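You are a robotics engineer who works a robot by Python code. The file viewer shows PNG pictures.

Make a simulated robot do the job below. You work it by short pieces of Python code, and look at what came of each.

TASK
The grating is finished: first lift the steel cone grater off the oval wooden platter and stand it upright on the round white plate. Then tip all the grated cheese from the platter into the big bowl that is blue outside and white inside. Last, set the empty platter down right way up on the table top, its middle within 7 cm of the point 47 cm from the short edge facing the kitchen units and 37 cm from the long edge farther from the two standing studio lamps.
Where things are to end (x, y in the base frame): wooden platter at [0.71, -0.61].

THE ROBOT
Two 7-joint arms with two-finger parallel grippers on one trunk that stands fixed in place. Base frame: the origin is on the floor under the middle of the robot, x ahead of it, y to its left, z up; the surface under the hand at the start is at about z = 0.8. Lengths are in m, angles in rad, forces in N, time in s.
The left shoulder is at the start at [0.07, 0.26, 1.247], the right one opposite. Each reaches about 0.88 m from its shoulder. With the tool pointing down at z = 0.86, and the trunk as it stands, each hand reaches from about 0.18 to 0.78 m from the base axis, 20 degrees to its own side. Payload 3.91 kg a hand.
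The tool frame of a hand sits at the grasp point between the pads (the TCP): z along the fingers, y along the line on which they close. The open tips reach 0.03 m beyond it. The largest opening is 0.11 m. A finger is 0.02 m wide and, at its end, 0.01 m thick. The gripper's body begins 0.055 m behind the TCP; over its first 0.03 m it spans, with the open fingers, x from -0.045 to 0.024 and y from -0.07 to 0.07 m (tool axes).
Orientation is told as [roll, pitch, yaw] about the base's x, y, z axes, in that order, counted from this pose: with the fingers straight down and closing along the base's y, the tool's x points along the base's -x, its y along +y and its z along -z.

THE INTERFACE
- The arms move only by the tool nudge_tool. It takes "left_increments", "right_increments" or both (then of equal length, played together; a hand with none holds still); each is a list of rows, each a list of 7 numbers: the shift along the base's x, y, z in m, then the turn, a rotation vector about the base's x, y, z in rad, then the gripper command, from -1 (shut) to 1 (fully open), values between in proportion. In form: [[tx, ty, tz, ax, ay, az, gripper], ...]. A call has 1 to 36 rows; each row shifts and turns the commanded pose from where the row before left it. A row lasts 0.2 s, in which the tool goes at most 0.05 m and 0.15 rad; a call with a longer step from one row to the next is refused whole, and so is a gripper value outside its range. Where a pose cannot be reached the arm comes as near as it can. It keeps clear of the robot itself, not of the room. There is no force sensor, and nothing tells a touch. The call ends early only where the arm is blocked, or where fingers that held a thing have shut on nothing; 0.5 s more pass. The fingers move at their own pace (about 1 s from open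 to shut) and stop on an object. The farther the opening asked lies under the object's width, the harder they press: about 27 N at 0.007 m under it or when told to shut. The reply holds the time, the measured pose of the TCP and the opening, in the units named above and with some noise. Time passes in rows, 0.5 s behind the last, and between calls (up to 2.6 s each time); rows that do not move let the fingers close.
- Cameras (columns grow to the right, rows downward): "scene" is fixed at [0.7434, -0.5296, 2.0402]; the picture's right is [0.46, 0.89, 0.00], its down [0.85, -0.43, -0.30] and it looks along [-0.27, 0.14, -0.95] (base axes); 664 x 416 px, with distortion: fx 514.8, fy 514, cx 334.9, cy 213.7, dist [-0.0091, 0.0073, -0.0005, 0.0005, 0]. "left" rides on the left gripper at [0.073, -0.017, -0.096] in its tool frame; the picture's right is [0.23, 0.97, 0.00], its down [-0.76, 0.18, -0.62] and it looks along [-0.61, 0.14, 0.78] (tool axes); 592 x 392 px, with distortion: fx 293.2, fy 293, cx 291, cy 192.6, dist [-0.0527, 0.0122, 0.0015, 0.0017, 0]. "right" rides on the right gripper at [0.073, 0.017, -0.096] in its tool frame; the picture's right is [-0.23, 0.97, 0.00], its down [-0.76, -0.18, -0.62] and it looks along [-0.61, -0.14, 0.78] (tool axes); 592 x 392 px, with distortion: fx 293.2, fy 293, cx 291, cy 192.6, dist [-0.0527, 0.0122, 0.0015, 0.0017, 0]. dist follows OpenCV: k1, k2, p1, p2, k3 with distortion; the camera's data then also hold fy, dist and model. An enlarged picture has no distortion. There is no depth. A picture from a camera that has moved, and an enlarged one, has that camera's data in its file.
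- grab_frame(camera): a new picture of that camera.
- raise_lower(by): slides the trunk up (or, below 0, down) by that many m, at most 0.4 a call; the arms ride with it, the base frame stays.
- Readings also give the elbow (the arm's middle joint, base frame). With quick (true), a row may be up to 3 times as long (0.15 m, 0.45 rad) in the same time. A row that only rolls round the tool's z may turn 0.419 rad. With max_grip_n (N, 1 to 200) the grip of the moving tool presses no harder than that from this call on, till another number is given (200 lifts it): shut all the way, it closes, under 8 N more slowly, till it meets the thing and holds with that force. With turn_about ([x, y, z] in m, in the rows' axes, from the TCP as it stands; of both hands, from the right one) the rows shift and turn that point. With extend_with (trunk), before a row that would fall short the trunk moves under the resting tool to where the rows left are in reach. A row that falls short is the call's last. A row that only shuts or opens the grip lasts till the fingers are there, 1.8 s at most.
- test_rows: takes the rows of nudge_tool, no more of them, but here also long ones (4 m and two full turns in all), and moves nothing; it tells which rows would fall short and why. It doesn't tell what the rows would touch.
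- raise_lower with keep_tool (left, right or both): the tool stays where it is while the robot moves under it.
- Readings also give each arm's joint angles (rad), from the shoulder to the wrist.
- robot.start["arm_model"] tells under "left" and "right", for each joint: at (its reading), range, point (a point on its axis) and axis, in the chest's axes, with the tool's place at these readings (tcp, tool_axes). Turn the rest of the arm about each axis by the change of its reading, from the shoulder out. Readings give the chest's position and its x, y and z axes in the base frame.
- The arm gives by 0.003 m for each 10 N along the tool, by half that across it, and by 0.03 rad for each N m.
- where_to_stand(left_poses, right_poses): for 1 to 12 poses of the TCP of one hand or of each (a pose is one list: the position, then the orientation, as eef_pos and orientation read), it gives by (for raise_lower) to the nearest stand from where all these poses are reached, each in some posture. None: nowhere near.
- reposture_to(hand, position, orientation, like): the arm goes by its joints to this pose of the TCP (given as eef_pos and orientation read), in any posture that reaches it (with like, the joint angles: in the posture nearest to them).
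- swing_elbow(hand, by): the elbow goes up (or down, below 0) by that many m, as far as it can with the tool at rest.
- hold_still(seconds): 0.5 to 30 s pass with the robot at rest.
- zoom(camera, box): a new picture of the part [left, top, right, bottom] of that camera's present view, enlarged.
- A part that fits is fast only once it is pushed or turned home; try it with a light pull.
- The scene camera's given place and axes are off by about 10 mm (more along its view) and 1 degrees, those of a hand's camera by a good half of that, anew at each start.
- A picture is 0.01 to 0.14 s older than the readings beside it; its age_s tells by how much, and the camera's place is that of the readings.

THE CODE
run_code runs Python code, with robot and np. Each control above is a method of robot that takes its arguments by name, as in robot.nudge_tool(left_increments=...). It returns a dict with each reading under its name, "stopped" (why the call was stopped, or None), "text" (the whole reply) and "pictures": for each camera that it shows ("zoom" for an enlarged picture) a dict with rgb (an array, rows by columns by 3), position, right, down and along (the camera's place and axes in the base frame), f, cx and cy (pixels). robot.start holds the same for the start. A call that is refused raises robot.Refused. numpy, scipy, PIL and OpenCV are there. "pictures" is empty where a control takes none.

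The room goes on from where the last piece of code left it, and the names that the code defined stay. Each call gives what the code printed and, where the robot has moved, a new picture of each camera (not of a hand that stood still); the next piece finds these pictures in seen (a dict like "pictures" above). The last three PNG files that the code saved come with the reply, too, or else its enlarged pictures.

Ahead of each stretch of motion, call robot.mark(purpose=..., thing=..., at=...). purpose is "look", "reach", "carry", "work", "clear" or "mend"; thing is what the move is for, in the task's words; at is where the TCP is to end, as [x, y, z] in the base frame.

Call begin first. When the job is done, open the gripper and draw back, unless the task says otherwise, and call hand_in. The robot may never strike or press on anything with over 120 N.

Request:
begin()

```text
The code runs in /workdir/runs/start0.
time_s: 0.0
left_eef_pos: [0.3861, -0.0305, 1.2817]
left_orientation: [-0.001, -0.001, 0.0]
left_grip_width: 0.1101
left_joint angles: [2.602, -0.047, -1.883, 1.723, -0.974, 0.956, -2.805]
left_elbow: [0.2706, 0.2116, 1.5644]
right_eef_pos: [0.3721, -0.4668, 1.2595]
right_orientation: [-0.001, 0.0, 0.001]
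right_grip_width: 0.1099
right_joint angles: [-0.084, 2.372, 0.304, 1.984, -1.328, 0.785, 2.25]
right_elbow: [0.1222, -0.5158, 1.5201]
trunk travel left (down, up): [-0.757, 0.183]
chest position: [-0.0001, -0.0002, 1.2476]
chest axes: [[1.0, 0.0002, -0.0001], [-0.0002, 1.0, 0.0002], [0.0001, -0.0002, 1.0]]
at 0 s; pictures: scene, right, left
```

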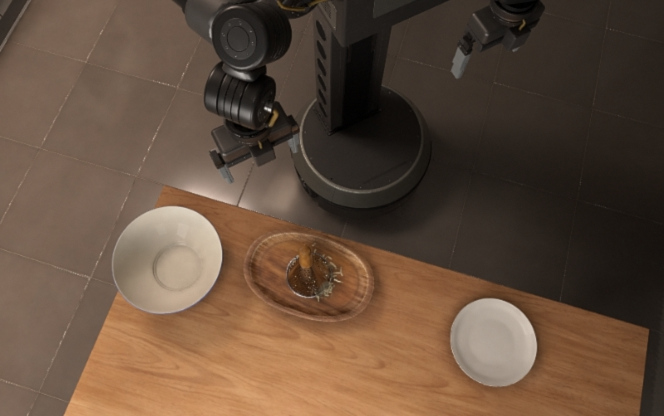

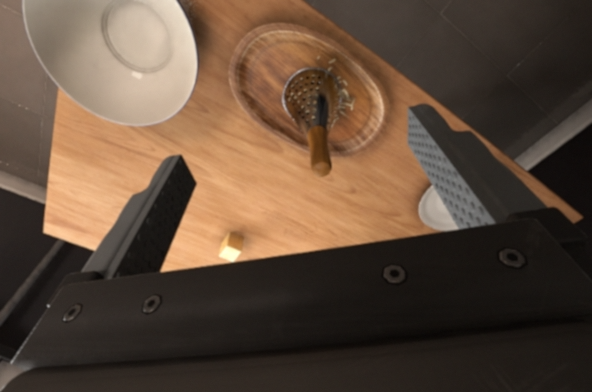

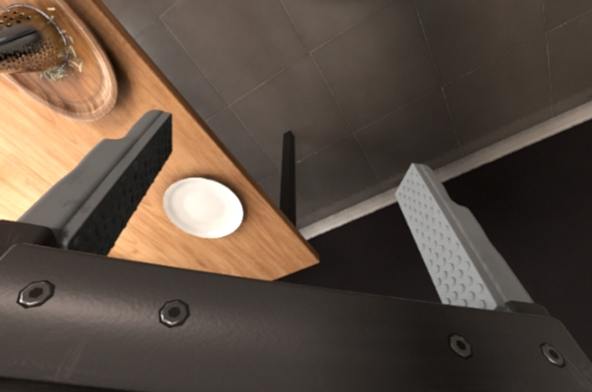

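```python
import json
print({k:(v if k not in('pictures',) else list(v.keys())) for k,v in robot.start.items()})
for c,p in robot.start['pictures'].items():
    print(c,{k:v for k,v in p.items() if k!='rgb'})
z=robot.zoom(camera='scene',box=[230,210,390,330])
z2=robot.zoom(camera='right',box=[220,10,400,190])
z3=robot.zoom(camera='left',box=[0,0,160,130])
```

```text
{'stopped': None, 'text': 'time_s: 0.0\nleft_eef_pos: [0.3861, -0.0305, 1.2817]\nleft_orientation: [-0.001, -0.001, 0.0]\nleft_grip_width: 0.1101\nleft_joint angles: [2.602, -0.047, -1.883, 1.723, -0.974, 0.956, -2.805]\nleft_elbow: [0.2706, 0.2116, 1.5644]\nright_eef_pos: [0.3721, -0.4668, 1.2595]\nright_orientation: [-0.001, 0.0, 0.001]\nright_grip_width: 0.1099\nright_joint angles: [-0.084, 2.372, 0.304, 1.984, -1.328, 0.785, 2.25]\nright_elbow: [0.1222, -0.5158, 1.5201]\ntrunk travel left (down, up): [-0.757, 0.183]\nchest position: [-0.0001, -0.0002, 1.2476]\nchest axes: [[1.0, 0.0002, -0.0001], [-0.0002, 1.0, 0.0002], [0.0001, -0.0002, 1.0]]', 'time_s': 0.0, 'left_eef_pos': [0.3861, -0.0305, 1.2817], 'left_orientation': [-0.001, -0.001, 0.0], 'left_grip_width': 0.1101, 'left_joint angles': [2.602, -0.047, -1.883, 1.723, -0.974, 0.956, -2.805], 'left_elbow': [0.2706, 0.2116, 1.5644], 'right_eef_pos': [0.3721, -0.4668, 1.2595], 'right_orientation': [-0.001, 0.0, 0.001], 'right_grip_width': 0.1099, 'right_joint angles': [-0.084, 2.372, 0.304, 1.984, -1.328, 0.785, 2.25], 'right_elbow': [0.1222, -0.5158, 1.5201], 'trunk travel left (down, up)': [-0.757, 0.183], 'chest position': [-0.0001, -0.0002, 1.2476], 'chest axes': [[1.0, 0.0002, -0.0001], [-0.0002, 1.0, 0.0002], [0.0001, -0.0002, 1.0]], 'pictures': ['scene', 'right', 'left'], 'arm_model': {'left': {'at': [2.60229, -0.04625, -1.88391, 1.72334, -0.97372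, 0.95714, -2.80474], 'range': [[-1.15192, 2.96706], [-0.40143, 2.56563], [-2.56563, 2.56563], [0.03491, 2.51327], [-1.46608, 1.46608], [-2.00713, 2.00713], [-3.00197, 3.00197]], 'point': [[0.0699, 0.1881, 0.0], [0.0699, 0.2604, 0.0], [0.1281, 0.2552, 0.0973], [0.2714, 0.2135, 0.3183], [0.3257, -0.0087, 0.2686], [0.3855, -0.0297, 0.2239], [0.3855, -0.0297, 0.1689]], 'axis': [[0.0, -1.0, 0.0002], [-0.8581, 0.0001, 0.5134], [-0.5129, 0.0461, -0.8572], [0.8237, 0.3077, -0.4763], [-0.5436, 0.1899, -0.8176], [0.3299, 0.944, -0.0001], [0.0001, 0.0001, 1.0]], 'slides': [False, False, False, False, False, False, False], 'tcp': [0.3855, -0.0297, 0.0339], 'tool_axes': [[-1.0, -0.0006, 0.0001], [-0.0006, 1.0, -0.0001], [-0.0001, -0.0001, -1.0]]}, 'right': {'at': [-0.0836, 2.37208, 0.30456, 1.98426, -1.32767, 0.78505, 2.24921], 'range': [[-1.15192, 2.96706], [-0.40143, 2.56563], [-2.56563, 2.56563], [0.03491, 2.51327], [-1.46608, 1.46608], [-2.00713, 2.00713], [-3.00197, 3.00197]], 'point': [[0.0699, -0.1875, 0.0001], [0.0699, -0.2599, 0.0001], [0.0767, -0.3388, 0.0814], [0.1225, -0.5164, 0.275], [0.3364, -0.4228, 0.2574], [0.3709, -0.4655, 0.2026], [0.3709, -0.4655, 0.1476]], 'axis': [[0.0, -1.0, 0.0002], [-0.9965, 0.0, 0.0834], [0.0599, -0.6956, 0.7159], [-0.2434, 0.6854, 0.6863], [0.4438, -0.5504, 0.7071], [0.7784, 0.6277, 0.0], [0.0002, -0.0002, -1.0]], 'slides': [False, False, False, False, False, False, False], 'tcp': [0.3709, -0.4656, 0.0126], 'tool_axes': [[-1.0, -0.0002, -0.0002], [-0.0002, 1.0, -0.0002], [0.0002, -0.0002, -1.0]]}}}
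scene {'position': array([ 0.7434, -0.5296,  2.0402]), 'right': array([0.4554, 0.8903, 0.    ]), 'down': array([ 0.8481, -0.4338, -0.3043]), 'along': array([-0.2709,  0.1386, -0.9526]), 'f': 514.8, 'cx': 334.9, 'cy': 213.7, 'fy': 514.0, 'dist': array([-0.0091,  0.0073, -0.0005,  0.0005,  0.    ]), 'model': 'radial', 'age_s': 0.05}
right {'position': array([ 0.2979, -0.4501,  1.3554]), 'right': array([2.259e-01, 9.741e-01, 4.000e-04]), 'down': array([ 0.7612, -0.1768,  0.624 ]), 'along': array([ 0.6079, -0.1406, -0.7814]), 'f': 293.2, 'cx': 291.0, 'cy': 192.6, 'fy': 293.0, 'dist': array([-0.0527,  0.0122,  0.0015,  0.0017,  0.    ]), 'model': 'radial', 'age_s': 0.041}
left {'position': array([ 0.3133, -0.0472,  1.3773]), 'right': array([-2.274e-01,  9.738e-01,  6.000e-04]), 'down': array([0.7618, 0.1775, 0.623 ]), 'along': array([ 0.6066,  0.1422, -0.7822]), 'f': 293.2, 'cx': 291.0, 'cy': 192.6, 'fy': 293.0, 'dist': array([-0.0527,  0.0122,  0.0015,  0.0017,  0.    ]), 'model': 'radial', 'age_s': 0.032}
at 0 s; pictures: 002_zoom.png, 003_zoom.png, 004_zoom.png
```

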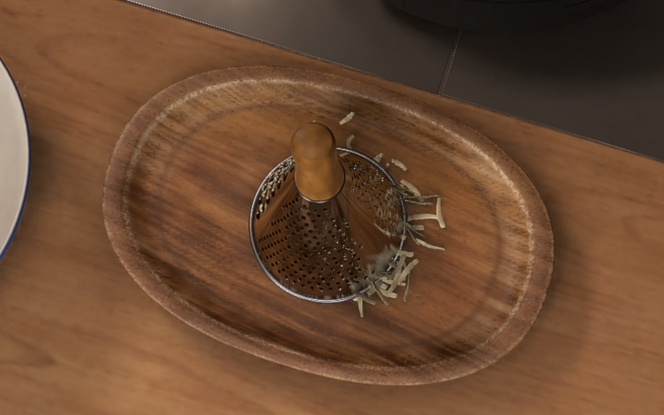

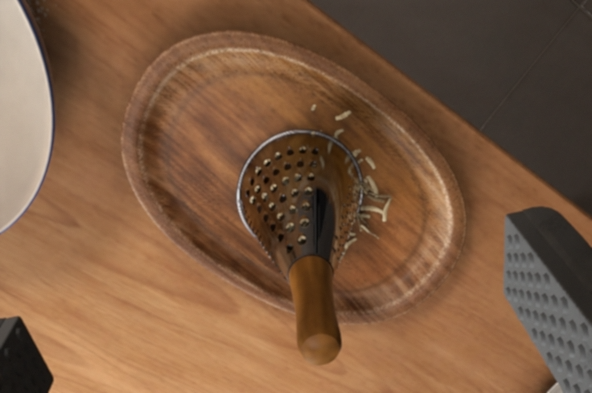

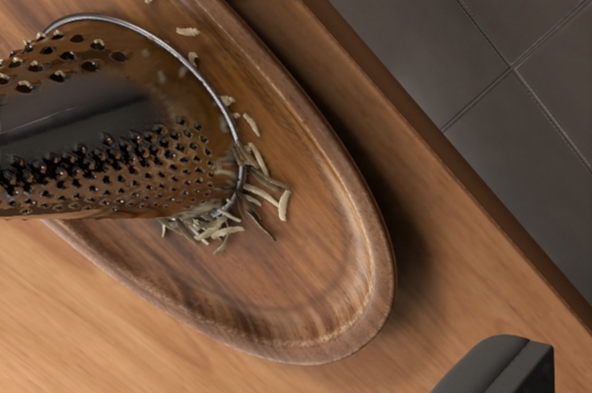

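```python
import cv2
from PIL import Image
from scipy.spatial.transform import Rotation as Rot
def ray(p,uv):
    uv=np.array(uv,float).reshape(-1,2)
    K=np.array([[p['f'],0,p['cx']],[0,p.get('fy',p['f']),p['cy']],[0,0,1]])
    d=p.get('dist',None)
    d=np.zeros(5) if d is None else np.array(d)
    n=cv2.undistortPoints(uv.reshape(-1,1,2),K,d).reshape(-1,2)
    v=n[:,:1]*np.array(p['right'])+n[:,1:]*np.array(p['down'])+np.array(p['along'])
    return v/np.linalg.norm(v,axis=1,keepdims=True)
def onz(p,uv,z):
    v=ray(p,uv);o=np.array(p['position'])
    return (o+v*((z-o[2])/v[:,2:])).squeeze()
def proj(p,P):
    P=np.array(P,float).reshape(-1,3)-np.array(p['position'])
    c=np.stack([P@np.array(p['right']),P@np.array(p['down']),P@np.array(p['along'])],1)
    K=np.array([[p['f'],0,p['cx']],[0,p.get('fy',p['f']),p['cy']],[0,0,1]])
    d=p.get('dist',None)
    d=np.zeros(5) if d is None else np.array(d)
    return cv2.projectPoints(c,np.zeros(3),np.zeros(3),K,d)[0].squeeze()
def tri(obs):
    A=np.zeros((3,3));b=np.zeros(3)
    L=[]
    for p,uv in obs:
        v=ray(p,uv)[0];o=np.array(p['position'])
        M=np.eye(3)-np.outer(v,v);A+=M;b+=M@o;L.append((M,o))
    X=np.linalg.solve(A,b)
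    return X,[round(float(np.linalg.norm(M@(X-o))),4) for M,o in L]
np.set_printoptions(precision=4,suppress=True)
S0=robot.start['pictures']
zs=z['pictures']['zoom'];zr=z2['pictures']['zoom'];zl=z3['pictures']['zoom']
print({k:v for k,v in zs.items() if k!='rgb'})
print('handle top',tri([(zs,(313,139)),(zr,(320,349))]))
print('base centre',tri([(zs,(328,224)),(zr,(300,194))]))
print('shred',tri([(zs,(347,118)),(zr,(343,115)),(zl,(188,32))]))
print('shred2',tri([(zs,(441,213)),(zr,(386,209)),(zl,(284,205))]))
print('corner',tri([(S0['scene'],(648,329)),(S0['right'],(582,217)),(S0['left'],(319,261))]))
print('plate',tri([(S0['scene'],(493,342)),(S0['left'],(203,208))]))
print('bowl bottom',tri([(S0['scene'],(177,268)),(S0['right'],(138,35))]))
zb=robot.zoom(camera='scene',box=[80,180,260,330])['pictures']['zoom']
zp=robot.zoom(camera='scene',box=[420,285,570,400])['pictures']['zoom']
zb2=robot.zoom(camera='right',box=[0,0,240,160])['pictures']['zoom']
```

```text
{'position': array([ 0.7434, -0.5296,  2.0402]), 'right': array([0.4554, 0.8903, 0.    ]), 'down': array([ 0.8481, -0.4338, -0.3043]), 'along': array([-0.2709,  0.1386, -0.9526]), 'f': 1775.1, 'cx': 417.9, 'cy': 12.8, 'age_s': 0.05}
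handle top (array([ 0.5038, -0.4664,  1.0549]), [0.0074, 0.0074])
base centre (array([ 0.504 , -0.4671,  0.8093]), [0.0104, 0.0104])
shred (array([ 0.4461, -0.422 ,  0.8283]), [0.0111, 0.011, 0.0044])
shred2 (array([ 0.5352, -0.3942,  0.8214]), [0.0104, 0.0102, 0.0053])
corner (array([0.9833, 0.1881, 0.8082]), [0.0119, 0.0035, 0.0122])
plate (array([ 0.8439, -0.1604,  0.8152]), [0.008, 0.008])
bowl bottom (array([ 0.3276, -0.7611,  0.7495]), [0.0069, 0.0069])
at 0 s; pictures: 005_zoom.png, 006_zoom.png, 007_zoom.png
```

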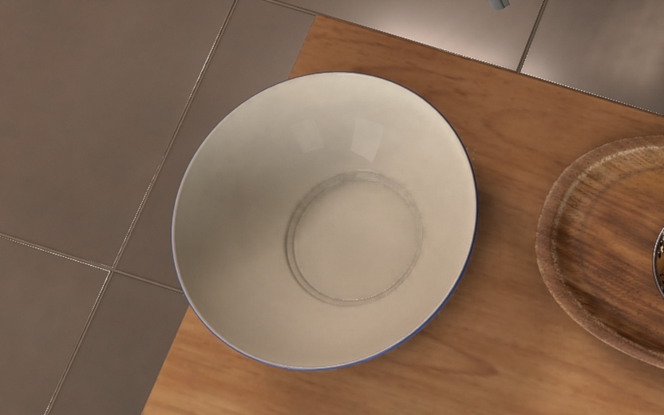

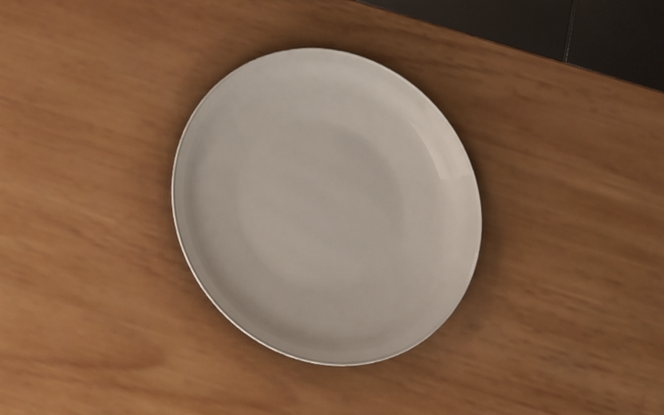

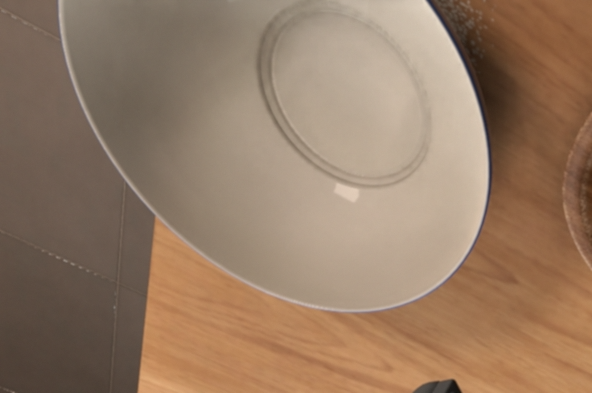

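```python
def topview(p,z,x0=0.1,x1=1.25,y0=-1.3,y1=0.3,res=0.002):
    xs=np.arange(x0,x1,res);ys=np.arange(y0,y1,res)
    Y,X=np.meshgrid(ys,xs)
    P=np.stack([X.ravel(),Y.ravel(),np.full(X.size,z)],1)
    uv=proj(p,P).reshape(X.shape+(2,)).astype(np.float32)
    dep=((P-np.array(p['position']))@np.array(p['along'])).reshape(X.shape)
    uv[dep<0.02]=-1
    im=cv2.remap(np.ascontiguousarray(p['rgb']),uv[...,0],uv[...,1],cv2.INTER_CUBIC)
    for x in np.arange(np.ceil(x0*10)/10,x1,0.1):
        r=int((x-x0)/res);cv2.line(im,(0,r),(im.shape[1],r),(0,255,255),1);cv2.putText(im,'%.1f'%x,(2,r-2),0,0.4,(0,255,255))
    for y in np.arange(np.ceil(y0*10)/10,y1,0.1):
        c=int((y-y0)/res);cv2.line(im,(c,0),(c,im.shape[0]),(0,255,255),1);cv2.putText(im,'%.1f'%y,(c+2,12),0,0.4,(0,255,255))
    return im
for c in S0: Image.fromarray(topview(S0[c],0.8)).save(f'top_{c}.png')
```

```text
at 0 s; pictures: top_scene.png, top_right.png, top_left.png
```

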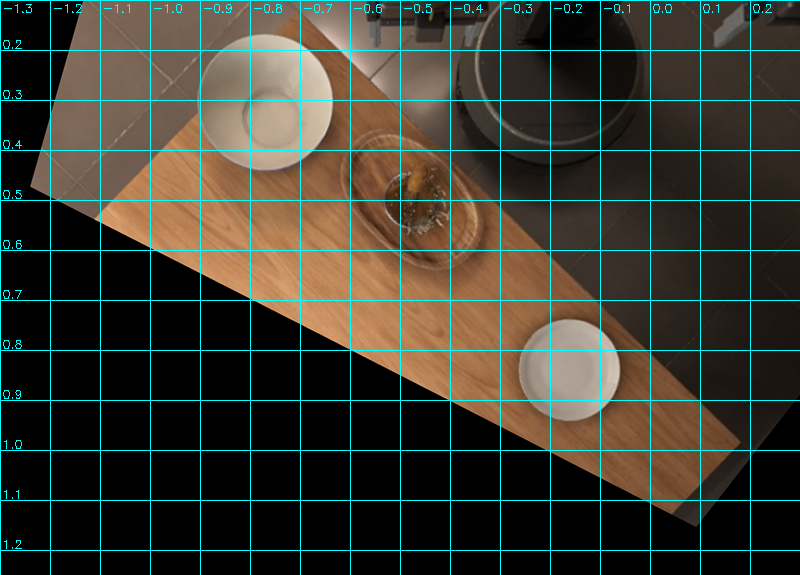

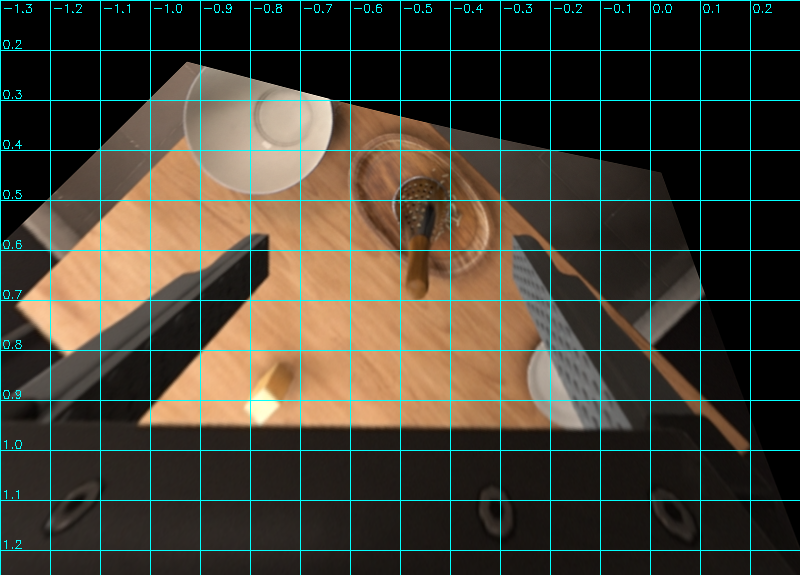

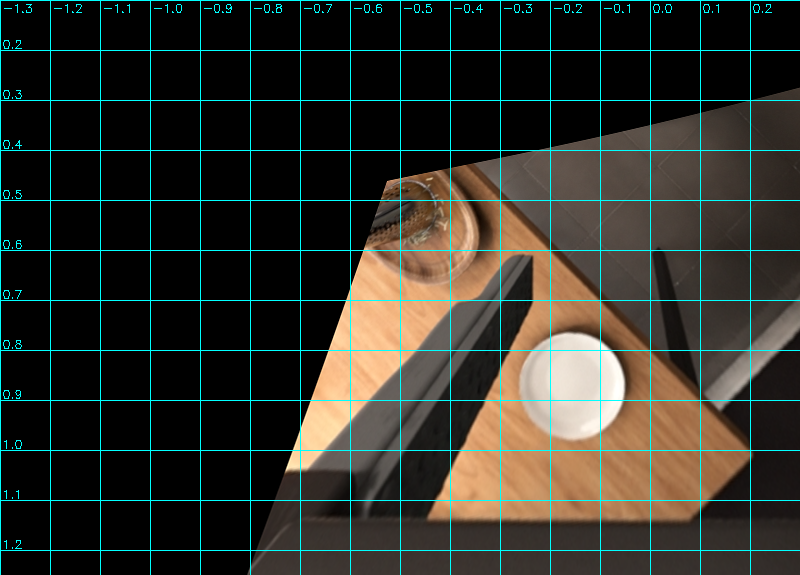

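```python
zfr=robot.zoom(camera='scene',box=[195,110,323,190])['pictures']['zoom']
zfl=robot.zoom(camera='scene',box=[430,5,558,85])['pictures']['zoom']
zch=robot.zoom(camera='right',box=[180,210,285,280])['pictures']['zoom']
for c,zz in (('right',zfr),('left',zfl)):
    t=np.array(robot.start[c+'_eef_pos'])
    print(c,proj(zz,[t+[0,-0.055,-0.03],t+[0,0.055,-0.03]]))
    print(proj(S0[c],[t+[sx,sy,-0.03] for sy in(-0.055,0.055) for sx in(-0.01,0.01)]))
```

```text
right [[230.8633 319.4716]
 [532.4848 180.3701]]
[[182.0042 159.1835]
 [198.2123 189.3767]
 [404.8066 112.6625]
 [404.6279 149.8543]]
left [[189.8465 333.109 ]
 [460.2352 208.2243]]
[[177.0329 110.5832]
 [177.1208 148.1562]
 [401.2723 157.5663]
 [384.7404 188.1496]]
at 0 s; pictures: 008_zoom.png, 009_zoom.png, 010_zoom.png
```

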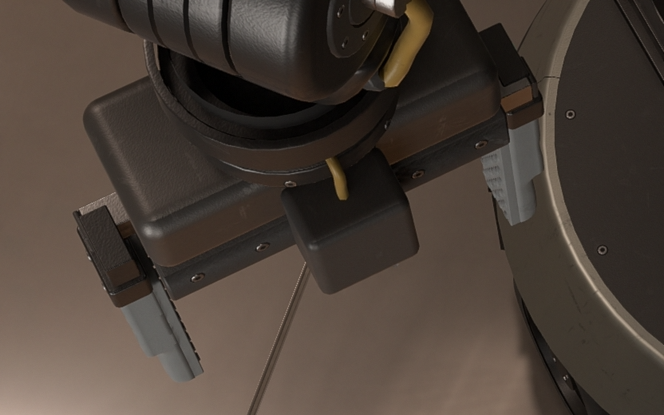

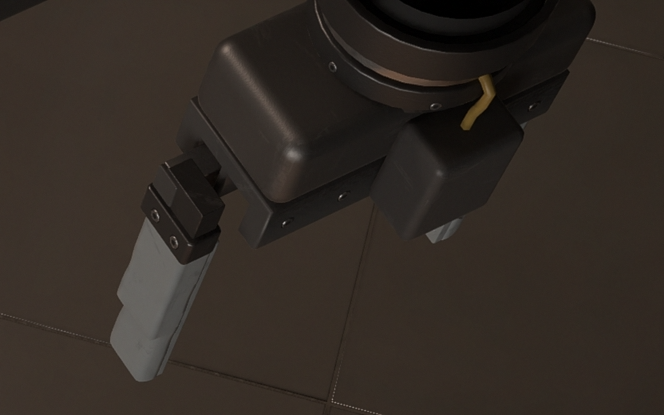

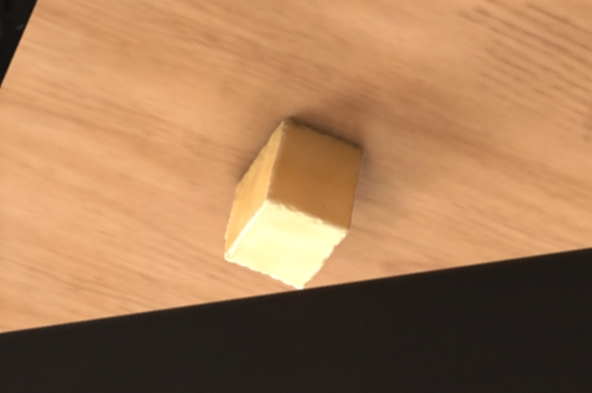

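```python
from scipy.optimize import least_squares
def adj(p,d):
    q=dict(p);R=Rot.from_rotvec(d[3:6]).as_matrix()
    q['position']=np.array(p['position'])+d[:3]
    for k in('right','down','along'): q[k]=R@np.array(p[k])
    return q
tR=np.array(robot.start['right_eef_pos']);tL=np.array(robot.start['left_eef_pos'])
pts={'handle':[(0,zs,(313,143)),(1,zr,(320,345))],
'base':[(0,zs,(328,224)),(1,zr,(300,197))],
'shred':[(0,zs,(347,118)),(1,zr,(343,115)),(2,zl,(188,32))],
'shred2':[(0,zs,(441,213)),(1,zr,(386,209)),(2,zl,(284,205))],
'corner':[(0,S0['scene'],(648,329)),(1,S0['right'],(582,217)),(2,S0['left'],(319,261))],
'plate':[(0,S0['scene'],(493,342)),(2,S0['left'],(203,209))]}
known=[(0,zfr,(203,375),tR+[0.009,-0.055,-0.03]),(0,zfl,(160,377),tL+[0.009,-0.055,-0.03]),(0,zfr,(510,226),tR+[0.009,0.055,-0.03])]
names=list(pts)
X0=np.concatenate([np.zeros(18)]+[tri([(p,uv) for _,p,uv in pts[n]])[0] for n in names])
def res(x):
    r=[]
    D=x[:18].reshape(3,6)
    for i,n in enumerate(names):
        X=x[18+3*i:21+3*i]
        for c,p,uv in pts[n]: r+=list((proj(adj(p,D[c]),X)-uv)/p['f']/0.003)
    for c,p,uv,X in known: r+=list((proj(adj(p,D[c]),X)-uv)/p['f']/0.003)
    r+=list(D[0]/([0.007]*3+[0.012]*3))+list(D[1]/([0.003]*3+[0.006]*3))+list(D[2]/([0.003]*3+[0.006]*3))
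    return np.array(r)
s=least_squares(res,X0);D0=s.x[:18].reshape(3,6);print(D0,s.cost)
for i,n in enumerate(names): print(n,s.x[18+3*i:21+3*i])
AM=robot.start['arm_model']['right']
lo,hi=np.array(AM['range']).T
def fk(q,chest=np.array([0,0,1.2476])):
    R=np.eye(3);t=np.zeros(3);P=[]
    for i in range(7):
        a=np.array(AM['axis'][i]);a=a/np.linalg.norm(a);p=np.array(AM['point'][i])
        P.append(R@p+t+chest)
        Ri=Rot.from_rotvec(a*(q[i]-AM['at'][i])).as_matrix()
        t=R@(p-Ri@p)+t;R=R@Ri
    return R@np.array(AM['tcp'])+t+chest,R@np.array(AM['tool_axes']).T,np.array(P)
R0=np.diag([-1.,1,-1])
def o2R(o): return Rot.from_euler('xyz',o).as_matrix()@R0
def R2o(R): return Rot.from_matrix(R@R0.T).as_euler('xyz')
def ik(p,R,q0,chest=np.array([0,0,1.2476]),w=0.003):
    def f(q):
        a,b,_=fk(q,chest)
        return np.concatenate([a-p,0.3*Rot.from_matrix(b@R.T).as_rotvec(),w*(q-q0)])
    s=least_squares(f,np.clip(q0,lo+1e-3,hi-1e-3),bounds=(lo,hi))
    return s.x,np.linalg.norm(s.fun[:6])
def Rside(az,tilt):
    # fingers along azimuth az, tilt below horizontal, camera on top
    az,tilt=np.radians([az,tilt])
    a=np.array([np.cos(az),np.sin(az),0]);up=np.array([0,0,1.])
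    zt=a*np.cos(tilt)-up*np.sin(tilt);xt=a*np.sin(tilt)+up*np.cos(tilt)
    return np.stack([xt,np.cross(zt,xt),zt],1)
def Rrim(az,tilt):
    az,tilt=np.radians([az,tilt])
    a=np.array([np.cos(az),np.sin(az),0]);up=np.array([0,0,1.])
    zt=a*np.cos(tilt)-up*np.sin(tilt);xt=np.cross(up,a)
    return np.stack([xt,np.cross(zt,xt),zt],1)
qs=np.array(robot.start['right_joint angles'])
q=qs.copy();q[6]-=2.7
for nm,p,R in [('pre',[0.44,-0.43,1.10],Rside(-24,40)),('grasp',[0.51,-0.46,1.02],Rside(-24,40)),('plate',[0.85,-0.155,1.02],Rside(5,40)),('rim',[0.43,-0.39,0.83],Rrim(-44,50))]:
    q,e=ik(np.array(p),R,q);print(nm,q,round(e,4),fk(q)[2][3],R2o(R))
    print(robot.where_to_stand(right_poses=[list(p)+list(R2o(R))])['text'])
```

```text
[[-0.0012  0.0012  0.0004  0.0126  0.0026 -0.0103]
 [ 0.001  -0.0011  0.0013 -0.0004 -0.0045  0.0023]
 [-0.0005 -0.0002 -0.0019 -0.0004  0.0046 -0.0024]] 3.042771488318651
handle [ 0.5028 -0.4593  1.0592]
base [ 0.5035 -0.4581  0.8313]
shred [ 0.4435 -0.4134  0.8396]
shred2 [ 0.5313 -0.3868  0.8315]
corner [0.9877 0.1952 0.8065]
plate [ 0.8391 -0.1534  0.8225]
pre [-0.5293  2.5656 -0.0097  2.5133 -0.5682 -0.8353  0.1193] 0.0177 [ 0.2567 -0.4661  1.506 ] [0.     0.8727 2.7227]
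by: 0.1
grasp [-0.8292  2.4795  0.0547  2.2627 -0.4178 -0.9164 -0.0716] 0.0 [ 0.3116 -0.4911  1.4273] [0.     0.8727 2.7227]
by: 0.0
plate [-1.1519  2.5656  0.8041  1.5983 -0.3273 -0.2996 -0.741 ] 0.1684 [ 0.3796 -0.4472  1.3622] [ 0.      0.8727 -3.0543]
by: -0.1
rim [-1.1519  2.5656  0.1331  2.251  -0.5149 -0.827  -1.1333] 0.0965 [ 0.3743 -0.4625  1.3498] [ 0.6981  0.     -2.3387]
by: 0.0
at 0 s; pictures: scene
```

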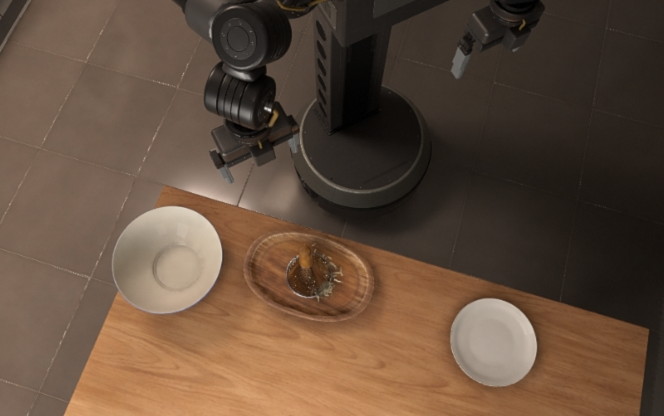

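```python
rng=np.random.default_rng(0)
mid=(lo+hi)/2
def margin(q): return np.min(np.minimum(q-lo,hi-q))
u=np.array([0.697,0.717,0]);n=np.array([0.717,-0.697,0])
def pourR(ang,tilt=45,az=-44):
    a=np.array([np.cos(np.radians(az)),np.sin(np.radians(az)),0])
    return Rot.from_rotvec(a*np.radians(ang)).as_matrix()@Rrim(az,tilt)
print(Rot.from_rotvec(n*0.5).apply(-u))
poses=[('pre',[0.44,-0.43,1.07],Rside(-24,25)),('grasp',[0.503,-0.459,1.025],Rside(-24,25)),('lift',[0.503,-0.459,1.1],Rside(-24,25)),('plate',[0.84,-0.153,1.02],Rside(5,25)),
('rim',[0.43,-0.39,0.83],Rrim(-44,45)),('up',[0.43,-0.45,1.0],Rrim(-44,45)),('pour',[0.33,-0.6,1.08],pourR(70)),('down',[0.64,-0.54,0.83],Rrim(-44,45))]
for dz in (0,-0.1):
  for q in (np.array([0.3,0.5,0,1.8,0,0,0.]),np.array([0.3,1.2,-0.5,2.0,0,0,0.])):
    ch=np.array([0,0,1.2476+dz]);print(dz)
    for nm,p,R in poses:
        q,e=ik(np.array(p),R,q,ch);print(nm,q.round(2),round(e,4),fk(q,ch)[2][3].round(2),round(margin(q),2))
```

```text
[-0.6117 -0.6292 -0.4794]
0
pre [ 0.33  1.35 -0.73  2.51  0.15 -1.48 -1.71] 0.0251 [ 0.13 -0.62  1.16] 0.0
grasp [ 0.34  1.28 -0.74  2.32  0.13 -1.33 -1.73] 0.0001 [ 0.14 -0.62  1.13] 0.19
lift [ 0.37  1.05 -0.59  2.42  0.98 -1.58 -2.82] 0.0004 [ 0.17 -0.58  1.07] 0.1
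plate [ 0.89  0.05 -0.43  1.08 -0.03 -0.8  -2.73] 0.0001 [ 0.38 -0.27  1.03] 0.27
rim [ 0.22  0.89 -0.8   2.14 -0.31 -1.67 -2.74] 0.0001 [ 0.15 -0.54  1.  ] 0.26
up [ 1.65  1.13 -2.57  2.51  0.78 -1.8  -3.  ] 0.0426 [ 0.25 -0.59  1.24] 0.0
pour [ 1.22  2.15 -2.    2.22  0.46 -0.01 -2.07] 0.0002 [-0.11 -0.59  1.3 ] 0.3
down [ 1.32  0.82 -1.96  1.26 -0.67 -0.73 -2.02] 0.0001 [ 0.34 -0.52  1.17] 0.61
0
pre [ 0.53  1.39 -0.96  2.51  0.14 -1.47 -1.64] 0.025 [ 0.13 -0.63  1.18] 0.0
grasp [ 0.52  1.32 -0.95  2.32  0.14 -1.33 -1.66] 0.0003 [ 0.14 -0.62  1.15] 0.19
lift [ 0.49  1.13 -0.8   2.42  1.08 -1.57 -2.79] 0.0005 [ 0.17 -0.59  1.1 ] 0.09
plate [ 0.91  0.09 -0.5   1.08 -0.06 -0.8  -2.64] 0.0002 [ 0.38 -0.28  1.04] 0.37
rim [ 0.22  0.89 -0.81  2.14 -0.3  -1.67 -2.74] 0.0001 [ 0.15 -0.54  1.  ] 0.26
up [ 1.65  1.13 -2.57  2.51  0.78 -1.8  -3.  ] 0.0426 [ 0.25 -0.59  1.24] 0.0
pour [ 1.22  2.15 -2.    2.22  0.46 -0.01 -2.07] 0.0002 [-0.11 -0.59  1.3 ] 0.3
down [ 1.32  0.82 -1.96  1.26 -0.67 -0.73 -2.02] 0.0001 [ 0.34 -0.52  1.17] 0.61
-0.1
pre [-0.37  2.57 -0.08  2.51 -0.5  -0.95  0.01] 0.0451 [ 0.21 -0.47  1.43] 0.0
grasp [-0.62  2.57  0.01  2.43 -0.59 -1.11  0.14] 0.0001 [ 0.28 -0.47  1.39] 0.0
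lift [-0.36  2.57  0.03  2.43 -0.66 -0.87  0.1 ] 0.0 [ 0.21 -0.46  1.44] 0.0
plate [-1.15  2.57  0.92  1.6  -0.3  -0.48 -0.83] 0.1189 [ 0.38 -0.45  1.27] 0.0
rim [-1.15  2.57  0.42  2.37 -1.14 -0.84 -0.69] 0.0557 [ 0.38 -0.46  1.25] 0.0
up [-0.66  2.57  0.34  2.51 -1.19 -0.55 -0.75] 0.0072 [ 0.29 -0.46  1.38] 0.0
pour [ 0.91  2.3  -1.58  2.29  0.43  0.   -1.82] 0.0002 [-0.11 -0.56  1.29] 0.23
down [ 1.43  0.93 -1.75  1.44 -0.98 -0.79 -1.99] 0.0001 [ 0.32 -0.54  1.11] 0.49
-0.1
pre [-0.37  2.57 -0.08  2.51 -0.5  -0.95  0.01] 0.0451 [ 0.21 -0.47  1.43] 0.0
grasp [-0.62  2.57  0.01  2.43 -0.59 -1.11  0.14] 0.0001 [ 0.28 -0.47  1.39] 0.0
lift [-0.36  2.57  0.03  2.43 -0.66 -0.87  0.1 ] 0.0 [ 0.21 -0.46  1.44] 0.0
plate [-1.15  2.57  0.92  1.6  -0.3  -0.48 -0.83] 0.1189 [ 0.38 -0.45  1.27] 0.0
rim [-1.15  2.57  0.42  2.37 -1.14 -0.84 -0.69] 0.0557 [ 0.38 -0.46  1.25] 0.0
up [-0.66  2.57  0.34  2.51 -1.19 -0.55 -0.75] 0.0072 [ 0.29 -0.46  1.38] 0.0
pour [ 0.91  2.3  -1.58  2.29  0.43  0.   -1.82] 0.0002 [-0.11 -0.56  1.29] 0.23
down [ 1.43  0.93 -1.75  1.44 -0.98 -0.79 -1.99] 0.0001 [ 0.32 -0.54  1.11] 0.49
at 0 s; pictures: none, as the robot has not moved
```

```python
def seg(p0,R0_,p1,R1,g):
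    return list(np.array(p1)-p0)+list(Rot.from_matrix(R1@R0_.T).as_rotvec())+[g]
def longrows(p,R,wps,g=1):
    rows=[]
    for p1,R1 in wps:
        rows.append([float(v) for v in seg(np.array(p),R,p1,R1,g)]);p,R=p1,R1
    return rows
Rg=Rside(0,35)
G=np.array([0.503,-0.459,1.022])
pre=G-0.085*Rg[:,2]
Rm=Rot.from_euler('y',-0.45).as_matrix()@Rot.from_euler('z',np.pi/2).as_matrix()@R0
wps=[((tR+pre)/2,Rm),(pre,Rg),(G,Rg),(G+[0,0,0.08],Rg),([0.84,-0.153,1.09],Rg),([0.84,-0.153,1.015],Rg)]
print(robot.test_rows(right_increments=longrows(tR,R0,wps))['text'])
for q0 in ([0.0,1.6,-0.3,2.3,-0.3,-1.2,-1.0],[0.2,1.2,-0.5,2.3,-0.3,-1.2,-1.4]):
    q=np.array(q0)
    for p,R in wps[1:]:
        q,e=ik(np.array(p),R,q);print(q.round(2),round(e,4),fk(q)[2][3].round(2),round(margin(q),2))
```

```text
every row is in reach
[ 0.17  1.88 -0.64  2.46 -0.14 -0.67 -1.23] 0.0001 [ 0.08 -0.63  1.35] 0.05
[ 0.37  1.48 -0.59  2.24 -0.51 -0.68 -1.32] 0.0001 [ 0.11 -0.64  1.21] 0.28
[ 0.66  1.47 -0.49  2.3  -0.99 -0.57 -1.01] 0.0001 [ 0.12 -0.63  1.22] 0.22
[ 1.35  0.23 -1.02  0.96 -0.71 -0.85 -1.59] 0.0002 [ 0.44 -0.32  1.18] 0.63
[ 1.26  0.23 -1.14  0.93 -0.53 -0.78 -1.64] 0.0 [ 0.43 -0.32  1.15] 0.63
[ 0.3   1.83 -0.7   2.46 -0.25 -0.66 -1.21] 0.0001 [ 0.07 -0.63  1.33] 0.05
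[ 0.43  1.49 -0.66  2.24 -0.49 -0.68 -1.31] 0.0001 [ 0.11 -0.64  1.21] 0.28
[ 0.71  1.47 -0.54  2.3  -0.97 -0.57 -1.01] 0.0001 [ 0.12 -0.64  1.23] 0.22
[ 1.36  0.23 -1.05  0.96 -0.72 -0.84 -1.57] 0.0002 [ 0.44 -0.32  1.18] 0.63
[ 1.27  0.23 -1.16  0.93 -0.53 -0.77 -1.61] 0.0 [ 0.43 -0.32  1.15] 0.63
at 0 s; pictures: scene
```

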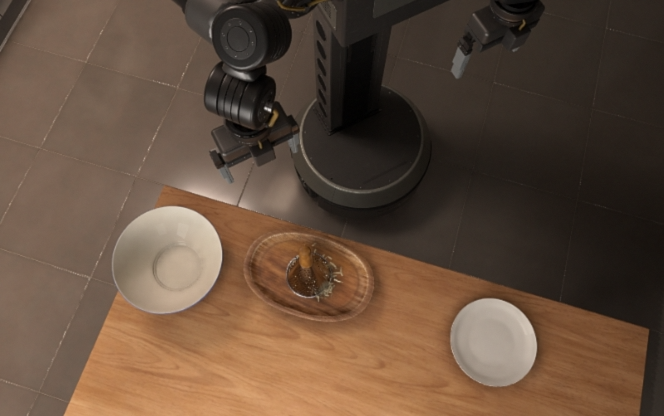

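```python
cur={'p':tR.copy(),'R':R0.copy(),'g':1.0}
LOG=[]
def ease(t,a=0.25):
    # trapezoid velocity
    t=np.asarray(t,float);v=1/(1-a)
    return np.where(t<a,0.5*v*t*t/a,np.where(t>1-a,1-0.5*v*(1-t)**2/a,v*(t-a/2)))
def mkrows(poses,gs=None):
    p,R=cur['p'],cur['R'];rows=[]
    for i,(p1,R1) in enumerate(poses):
        g=cur['g'] if gs is None else (gs if np.isscalar(gs) else gs[i])
        rows.append([float(v) for v in seg(np.array(p),R,p1,R1,g)]);p,R=np.array(p1),R1
    return rows
def info(rows):
    a=np.array(rows);return len(rows),np.linalg.norm(a[:,:3],axis=1).max().round(4),np.linalg.norm(a[:,3:6],axis=1).max().round(4)
def go(poses,gs=None,**kw):
    rows=mkrows(poses,gs)
    r=robot.nudge_tool(right_increments=rows,**kw)
    LOG.append(r)
    if r['stopped'] is None:
        cur.update(p=np.array(poses[-1][0],float),R=poses[-1][1],g=rows[-1][6])
    else:
        cur.update(p=np.array(r['right_eef_pos']),R=o2R(r['right_orientation']),g=rows[-1][6])
    print('stopped:',r['stopped'],'t',r['time_s'],'pos',r['right_eef_pos'],'err',np.array(r['right_eef_pos'])-poses[-1][0],'rerr',Rot.from_matrix(o2R(r['right_orientation'])@poses[-1][1].T).as_rotvec(),'w',r['right_grip_width'],'\nq',r['right_joint angles'],'elbow',r['right_elbow'],'chest',r['chest position'])
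    return r
def line(p0,Ra,p1,Rb,N,a=0.25):
    rv=Rot.from_matrix(Rb@Ra.T).as_rotvec()
    return [(np.array(p0)+(np.array(p1)-p0)*s,Rot.from_rotvec(rv*s).as_matrix()@Ra) for s in ease(np.arange(1,N+1)/N,a)]
N=26
P=[(tR+(pre-tR)*s,Rot.from_euler('y',-np.radians(55)*s).as_matrix()@Rot.from_euler('z',np.pi*s).as_matrix()@R0) for s in ease(np.arange(1,N+1)/N,0.12)]
print(info(mkrows(P)),np.abs(P[-1][1]-Rg).max())
t=robot.test_rows(right_increments=mkrows(P))['text'];print(t)
if t.startswith('every row'):
    robot.mark(purpose='reach',thing='steel cone grater',at=[float(v) for v in G])
    r=go(P);print(list(r['pictures']))
```

```text
(26, np.float64(0.0087), np.float64(0.1436)) 1.2246467991473532e-16
every row is in reach
stopped: None t 5.6 pos [0.4326, -0.4588, 1.0715] err [-0.0008  0.0002  0.0007] rerr [-0.0011  0.0009 -0.0032] w 0.1099 
q [0.604, 1.765, -0.871, 2.468, -0.428, -0.663, -1.166] elbow [0.0599, -0.6333, 1.2986] chest [-0.0002, -0.0003, 1.2477]
[]
at 6 s; pictures: scene, right
```

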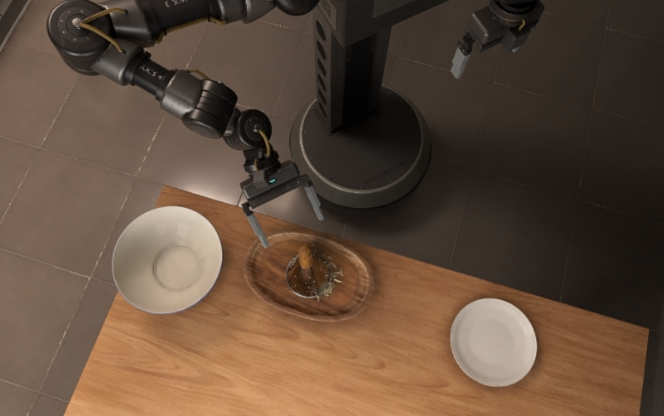

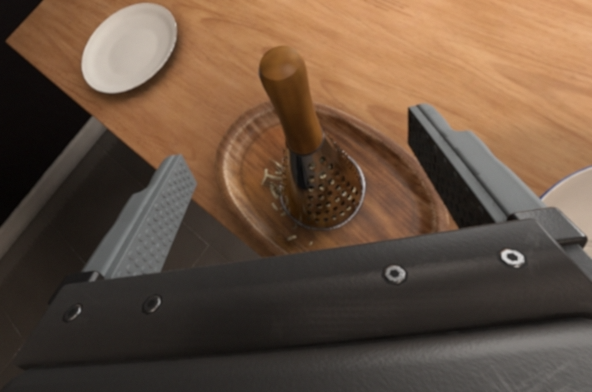

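```python
V1=dict(seen);r1=r
z1a=robot.zoom(camera='right',box=[200,95,455,265])['pictures']['zoom']
z1b=robot.zoom(camera='right',box=[0,0,195,130])['pictures']['zoom']
z1c=robot.zoom(camera='right',box=[190,35,385,165])['pictures']['zoom']
```

```text
at 6 s; pictures: 021_zoom.png, 022_zoom.png, 023_zoom.png
```

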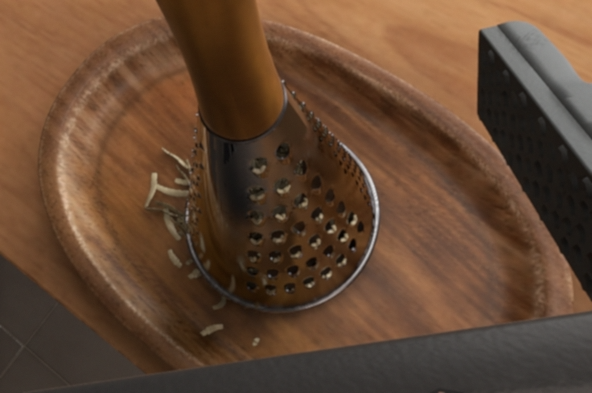

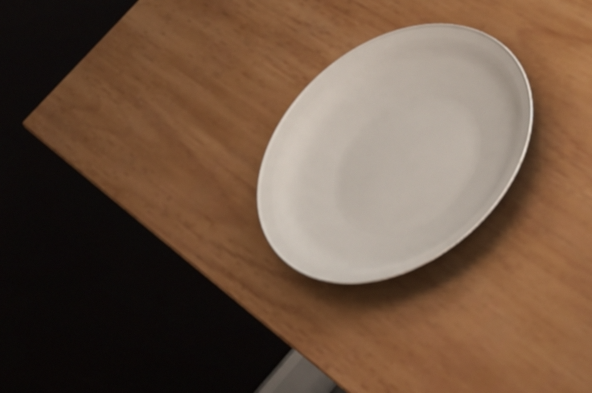

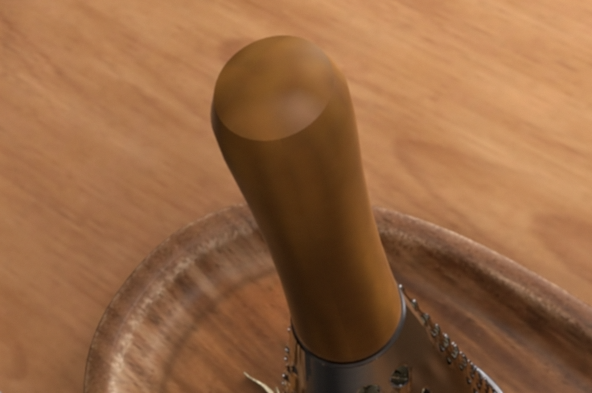

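```python
def adjl(p,d):
    q=dict(p);B=np.stack([p['right'],p['down'],p['along']],1)
    U,_,Vt=np.linalg.svd(B);B=U@Vt
    q['position']=np.array(p['position'])+B@d[:3]
    B=B@Rot.from_rotvec(d[3:6]).as_matrix()
    q['right'],q['down'],q['along']=B.T
    return q
pts={'handle':[(0,zs,(313,139)),(1,zr,(320,348)),(1,z1c,(275,88))],
'shred':[(0,zs,(347,118)),(1,zr,(343,115)),(2,zl,(188,32)),(1,z1a,(211,329))],
'crumb':[(1,zr,(314,107)),(1,z1a,(256,341))],
'shred2':[(0,zs,(444,227)),(1,zr,(384,222)),(2,zl,(283,220)),(1,z1a,(154,174))],
'shred3':[(0,zs,(399,164)),(1,zr,(371,163)),(2,zl,(251,124)),(1,z1a,(175,258))],
'corner':[(0,S0['scene'],(648,329)),(1,S0['right'],(582,217)),(2,S0['left'],(319,261)),(1,z1b,(23,123))]}
circ={'ring':([0.503,-0.458,0.83,0.055],[(0,zs,[(249,225),(328,302),(407,215),(272,277),(268,171),(375,160)]),(1,zr,[(237,195),(299,129),(255,149),(363,190),(345,148)]),(1,z1a,[(380,210),(285,313),(351,281),(215,286),(187,235),(364,168)]),(2,zl,[(85,14),(160,41),(215,95),(245,165)])]),
'plate':([0.84,-0.153,0.83,0.1],[(0,zp,[(171,195),(312,47),(482,222),(340,366),(214,90),(214,306),(441,326),(437,104)]),(1,z1b,[(257,200),(345,284),(534,112),(440,23),(315,79),(470,233)]),(2,S0['left'],[(163,201),(196,177),(244,213),(210,238)])]),
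'bowl':([0.34,-0.745,0.9,0.125],[(0,zb,[(172,230),(337,71),(479,205),(310,371),(222,121),(208,326),(441,112)]),(1,zb2,[(59,20),(156,217),(355,313),(493,170),(432,0),(458,272),(95,132),(250,285)]),(1,V1['right'],[(541,196),(590,166)])])}
def BA(verbose=True):
    names=list(pts);cn=list(circ);o=18+3*len(names)
    X0=np.concatenate([np.zeros(18)]+[tri([(p,uv) for _,p,uv in pts[n]])[0] for n in names]+[circ[c][0] for c in cn])
    def res(x):
        r=[];D=x[:18].reshape(3,6)
        for i,nm in enumerate(names):
            X=x[18+3*i:21+3*i]
            for c,p,uv in pts[nm]: r+=list((proj(adjl(p,D[c]),X)-uv)/p['f']/0.003)
        for i,nm in enumerate(cn):
            C=x[o+4*i:o+4*i+4]
            for c,p,uvs in circ[nm][1]:
                pp=adjl(p,D[c]);Q=onz(pp,uvs,C[2]).reshape(-1,3)
                r+=list((np.linalg.norm(Q[:,:2]-C[:2],axis=1)-C[3])/np.linalg.norm(Q-pp['position'],axis=1)/0.004)
        for c,p,uv,X in known: r+=list((proj(adjl(p,D[c]),X)-uv)/p['f']/0.003)
        r+=list(D[0]/([0.006,0.006,0.01]+[0.012]*3))+list(D[1]/([0.003,0.003,0.005]+[0.006]*3))+list(D[2]/([0.003,0.003,0.005]+[0.006]*3))
        return np.array(r)
    s=least_squares(res,X0,x_scale=0.01,loss='soft_l1');D=s.x[:18].reshape(3,6)
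    sd=np.sqrt(np.diag(np.linalg.inv(s.jac.T@s.jac)))
    out={}
    print(D,s.cost,len(s.fun))
    for i,nm in enumerate(names): out[nm]=s.x[18+3*i:21+3*i];print(nm,out[nm],sd[18+3*i:21+3*i])
    for i,nm in enumerate(cn): out[nm]=s.x[o+4*i:o+4*i+4];print(nm,out[nm],sd[o+4*i:o+4*i+4])
    return D,out
D,W=BA()
pc=adjl(z1c,D[1])
for zz in (0.97,0.98,0.99,1.0,1.02,1.04,1.06): print(zz,proj(pc,[[*W['handle'][:2],zz],[W['handle'][0],W['handle'][1]+0.013,zz]]))
```

```text
[[ 0.     -0.0026 -0.0009  0.0064  0.0119  0.0118]
 [-0.0006  0.0023 -0.0016 -0.005  -0.004  -0.0061]
 [-0.0012 -0.0014  0.0036  0.0075 -0.0038  0.002 ]] 7.0591712454011795 122
handle [ 0.5012 -0.4612  1.0656] [0.0026 0.0007 0.0037]
shred [ 0.4435 -0.4161  0.8383] [0.0018 0.0011 0.0053]
crumb [ 0.4351 -0.4377  0.8273] [0.0027 0.0014 0.0124]
shred2 [ 0.5415 -0.3924  0.83  ] [0.0024 0.0011 0.0052]
shred3 [ 0.4878 -0.3989  0.8301] [0.002  0.0011 0.0053]
corner [0.9909 0.193  0.8013] [0.0067 0.0067 0.0066]
ring [ 0.5017 -0.4617  0.8306  0.0541] [0.0023 0.0008 0.0055 0.0009]
plate [ 0.8409 -0.1545  0.8209  0.1007] [0.0046 0.0031 0.0052 0.0012]
bowl [ 0.3338 -0.7295  0.9023  0.1247] [0.0022 0.0033 0.0062 0.0015]
0.97 [[350.9958 322.9537]
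 [305.8186 332.1463]]
0.98 [[345.8404 307.0006]
 [298.8702 316.6941]]
0.99 [[340.245  289.6859]
 [291.3337 299.934 ]]
1.0 [[334.1508 270.8275]
 [283.1311 281.6926]]
1.02 [[320.1727 227.5729]
 [264.3403 239.9045]]
1.04 [[303.1612 174.9318]
 [241.5148 189.144 ]]
1.06 [[282.0089 109.4769]
 [213.199  126.1738]]
at 6 s; pictures: none, as the robot has not moved
```

```python
G=np.array([0.5015,-0.4613,1.02])
robot.mark(purpose='reach',thing='steel cone grater',at=[float(v) for v in G])
P=line(cur['p'],cur['R'],G,Rg,6)
r=go(P+[(G,Rg),(G,Rg)],[0.8,0.6,0.4,0.2,0.1,0.0,0.0,-1])
```

```text
stopped: None t 8.3 pos [0.4997, -0.4623, 1.0205] err [-0.0018 -0.001   0.0005] rerr [0.0035 0.0019 0.0003] w 0.0253 
q [0.586, 1.517, -0.853, 2.241, -0.449, -0.674, -1.314] elbow [0.1117, -0.6361, 1.2225] chest [0.0001, -0.0004, 1.2477]
at 9 s; pictures: scene, right
```

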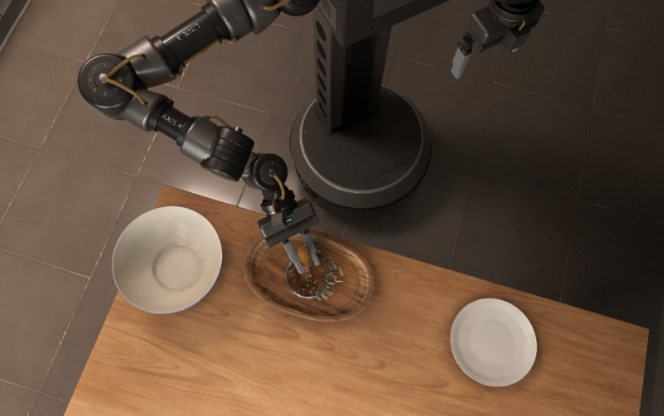

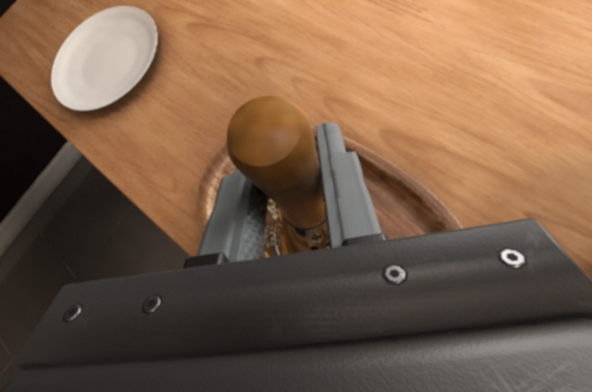

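```python
V2=dict(seen)
z2s=robot.zoom(camera='scene',box=[260,240,371,310])['pictures']['zoom']
z2l=robot.zoom(camera='left',box=[0,0,140,93])['pictures']['zoom']
z2r=robot.zoom(camera='right',box=[170,85,440,265])['pictures']['zoom']
```

```text
at 13 s; pictures: 026_zoom.png, 027_zoom.png, 028_zoom.png
```

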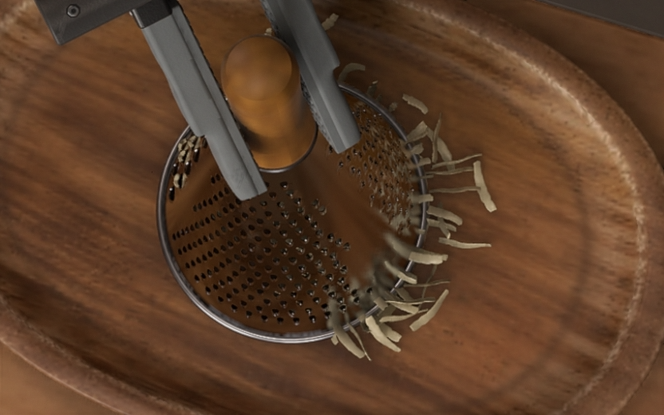

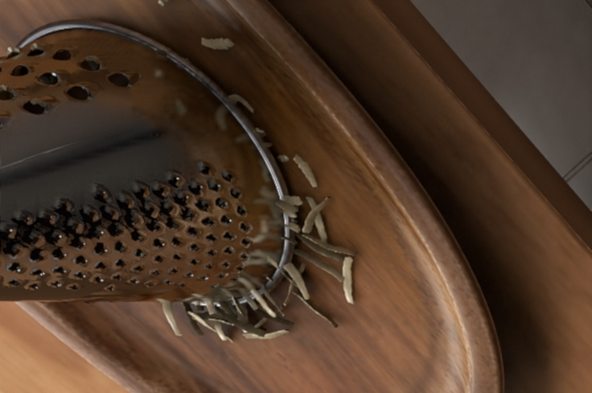

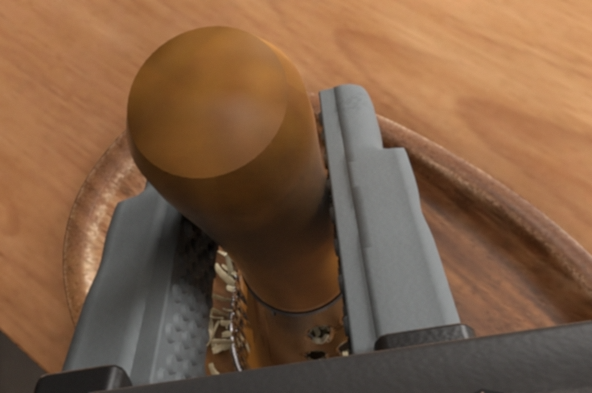

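```python
robot.mark(purpose='carry',thing='steel cone grater',at=[0.841,-0.1545,1.005])
r=go(line(cur['p'],cur['R'],G+[0,0,0.06],Rg,8,0.4))
z3s=robot.zoom(camera='scene',box=[240,215,384,305])['pictures']['zoom']
z3l=robot.zoom(camera='left',box=[0,0,140,93])['pictures']['zoom']
```

```text
stopped: None t 15.0 pos [0.5001, -0.4619, 1.0812] err [-0.0014 -0.0006  0.0012] rerr [ 0.0023  0.0019 -0.0013] w 0.0253 
q [0.754, 1.511, -0.719, 2.292, -0.822, -0.606, -1.075] elbow [0.1155, -0.6368, 1.23] chest [0.0001, -0.0005, 1.2477]
at 16 s; pictures: scene, right, 030_zoom.png, 031_zoom.png
```

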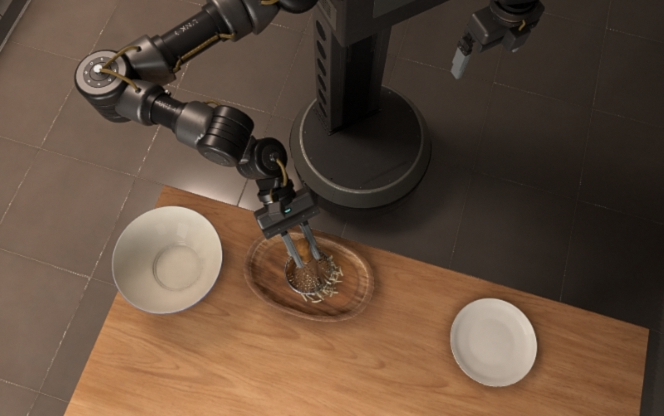

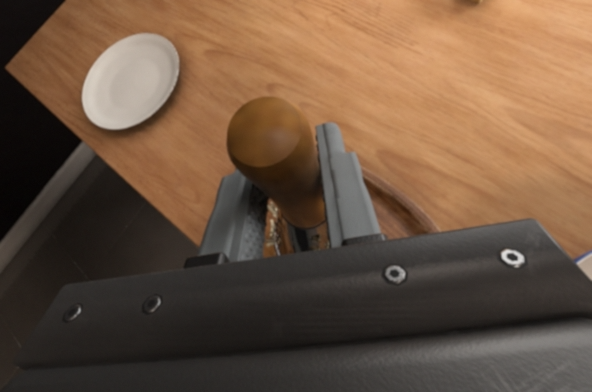

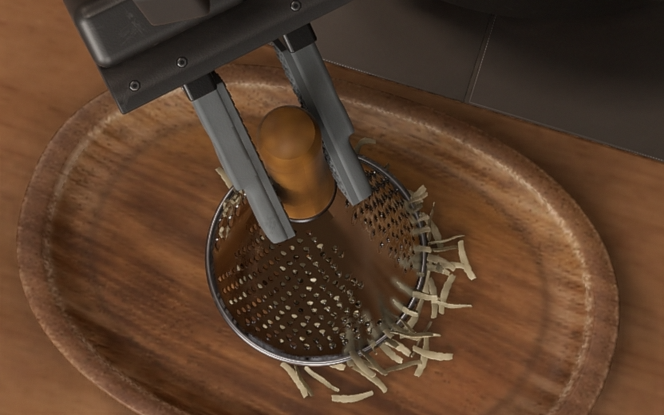

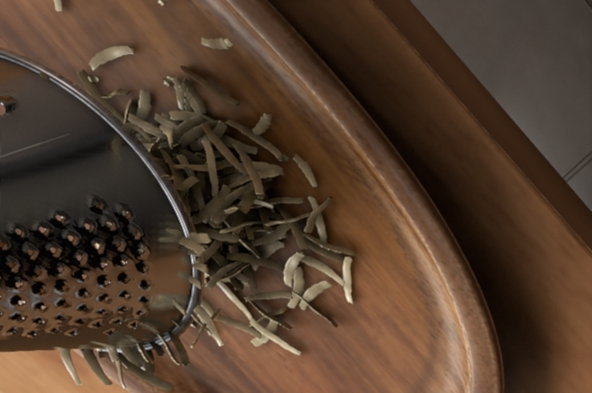

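```python
z3l2=robot.zoom(camera='left',box=[0,40,99,106])['pictures']['zoom']
z3s2=robot.zoom(camera='scene',box=[275,250,363,305])['pictures']['zoom']
z3r=robot.zoom(camera='right',box=[230,190,335,260])['pictures']['zoom']
```

```text
at 16 s; pictures: 033_zoom.png, 034_zoom.png, 035_zoom.png
```

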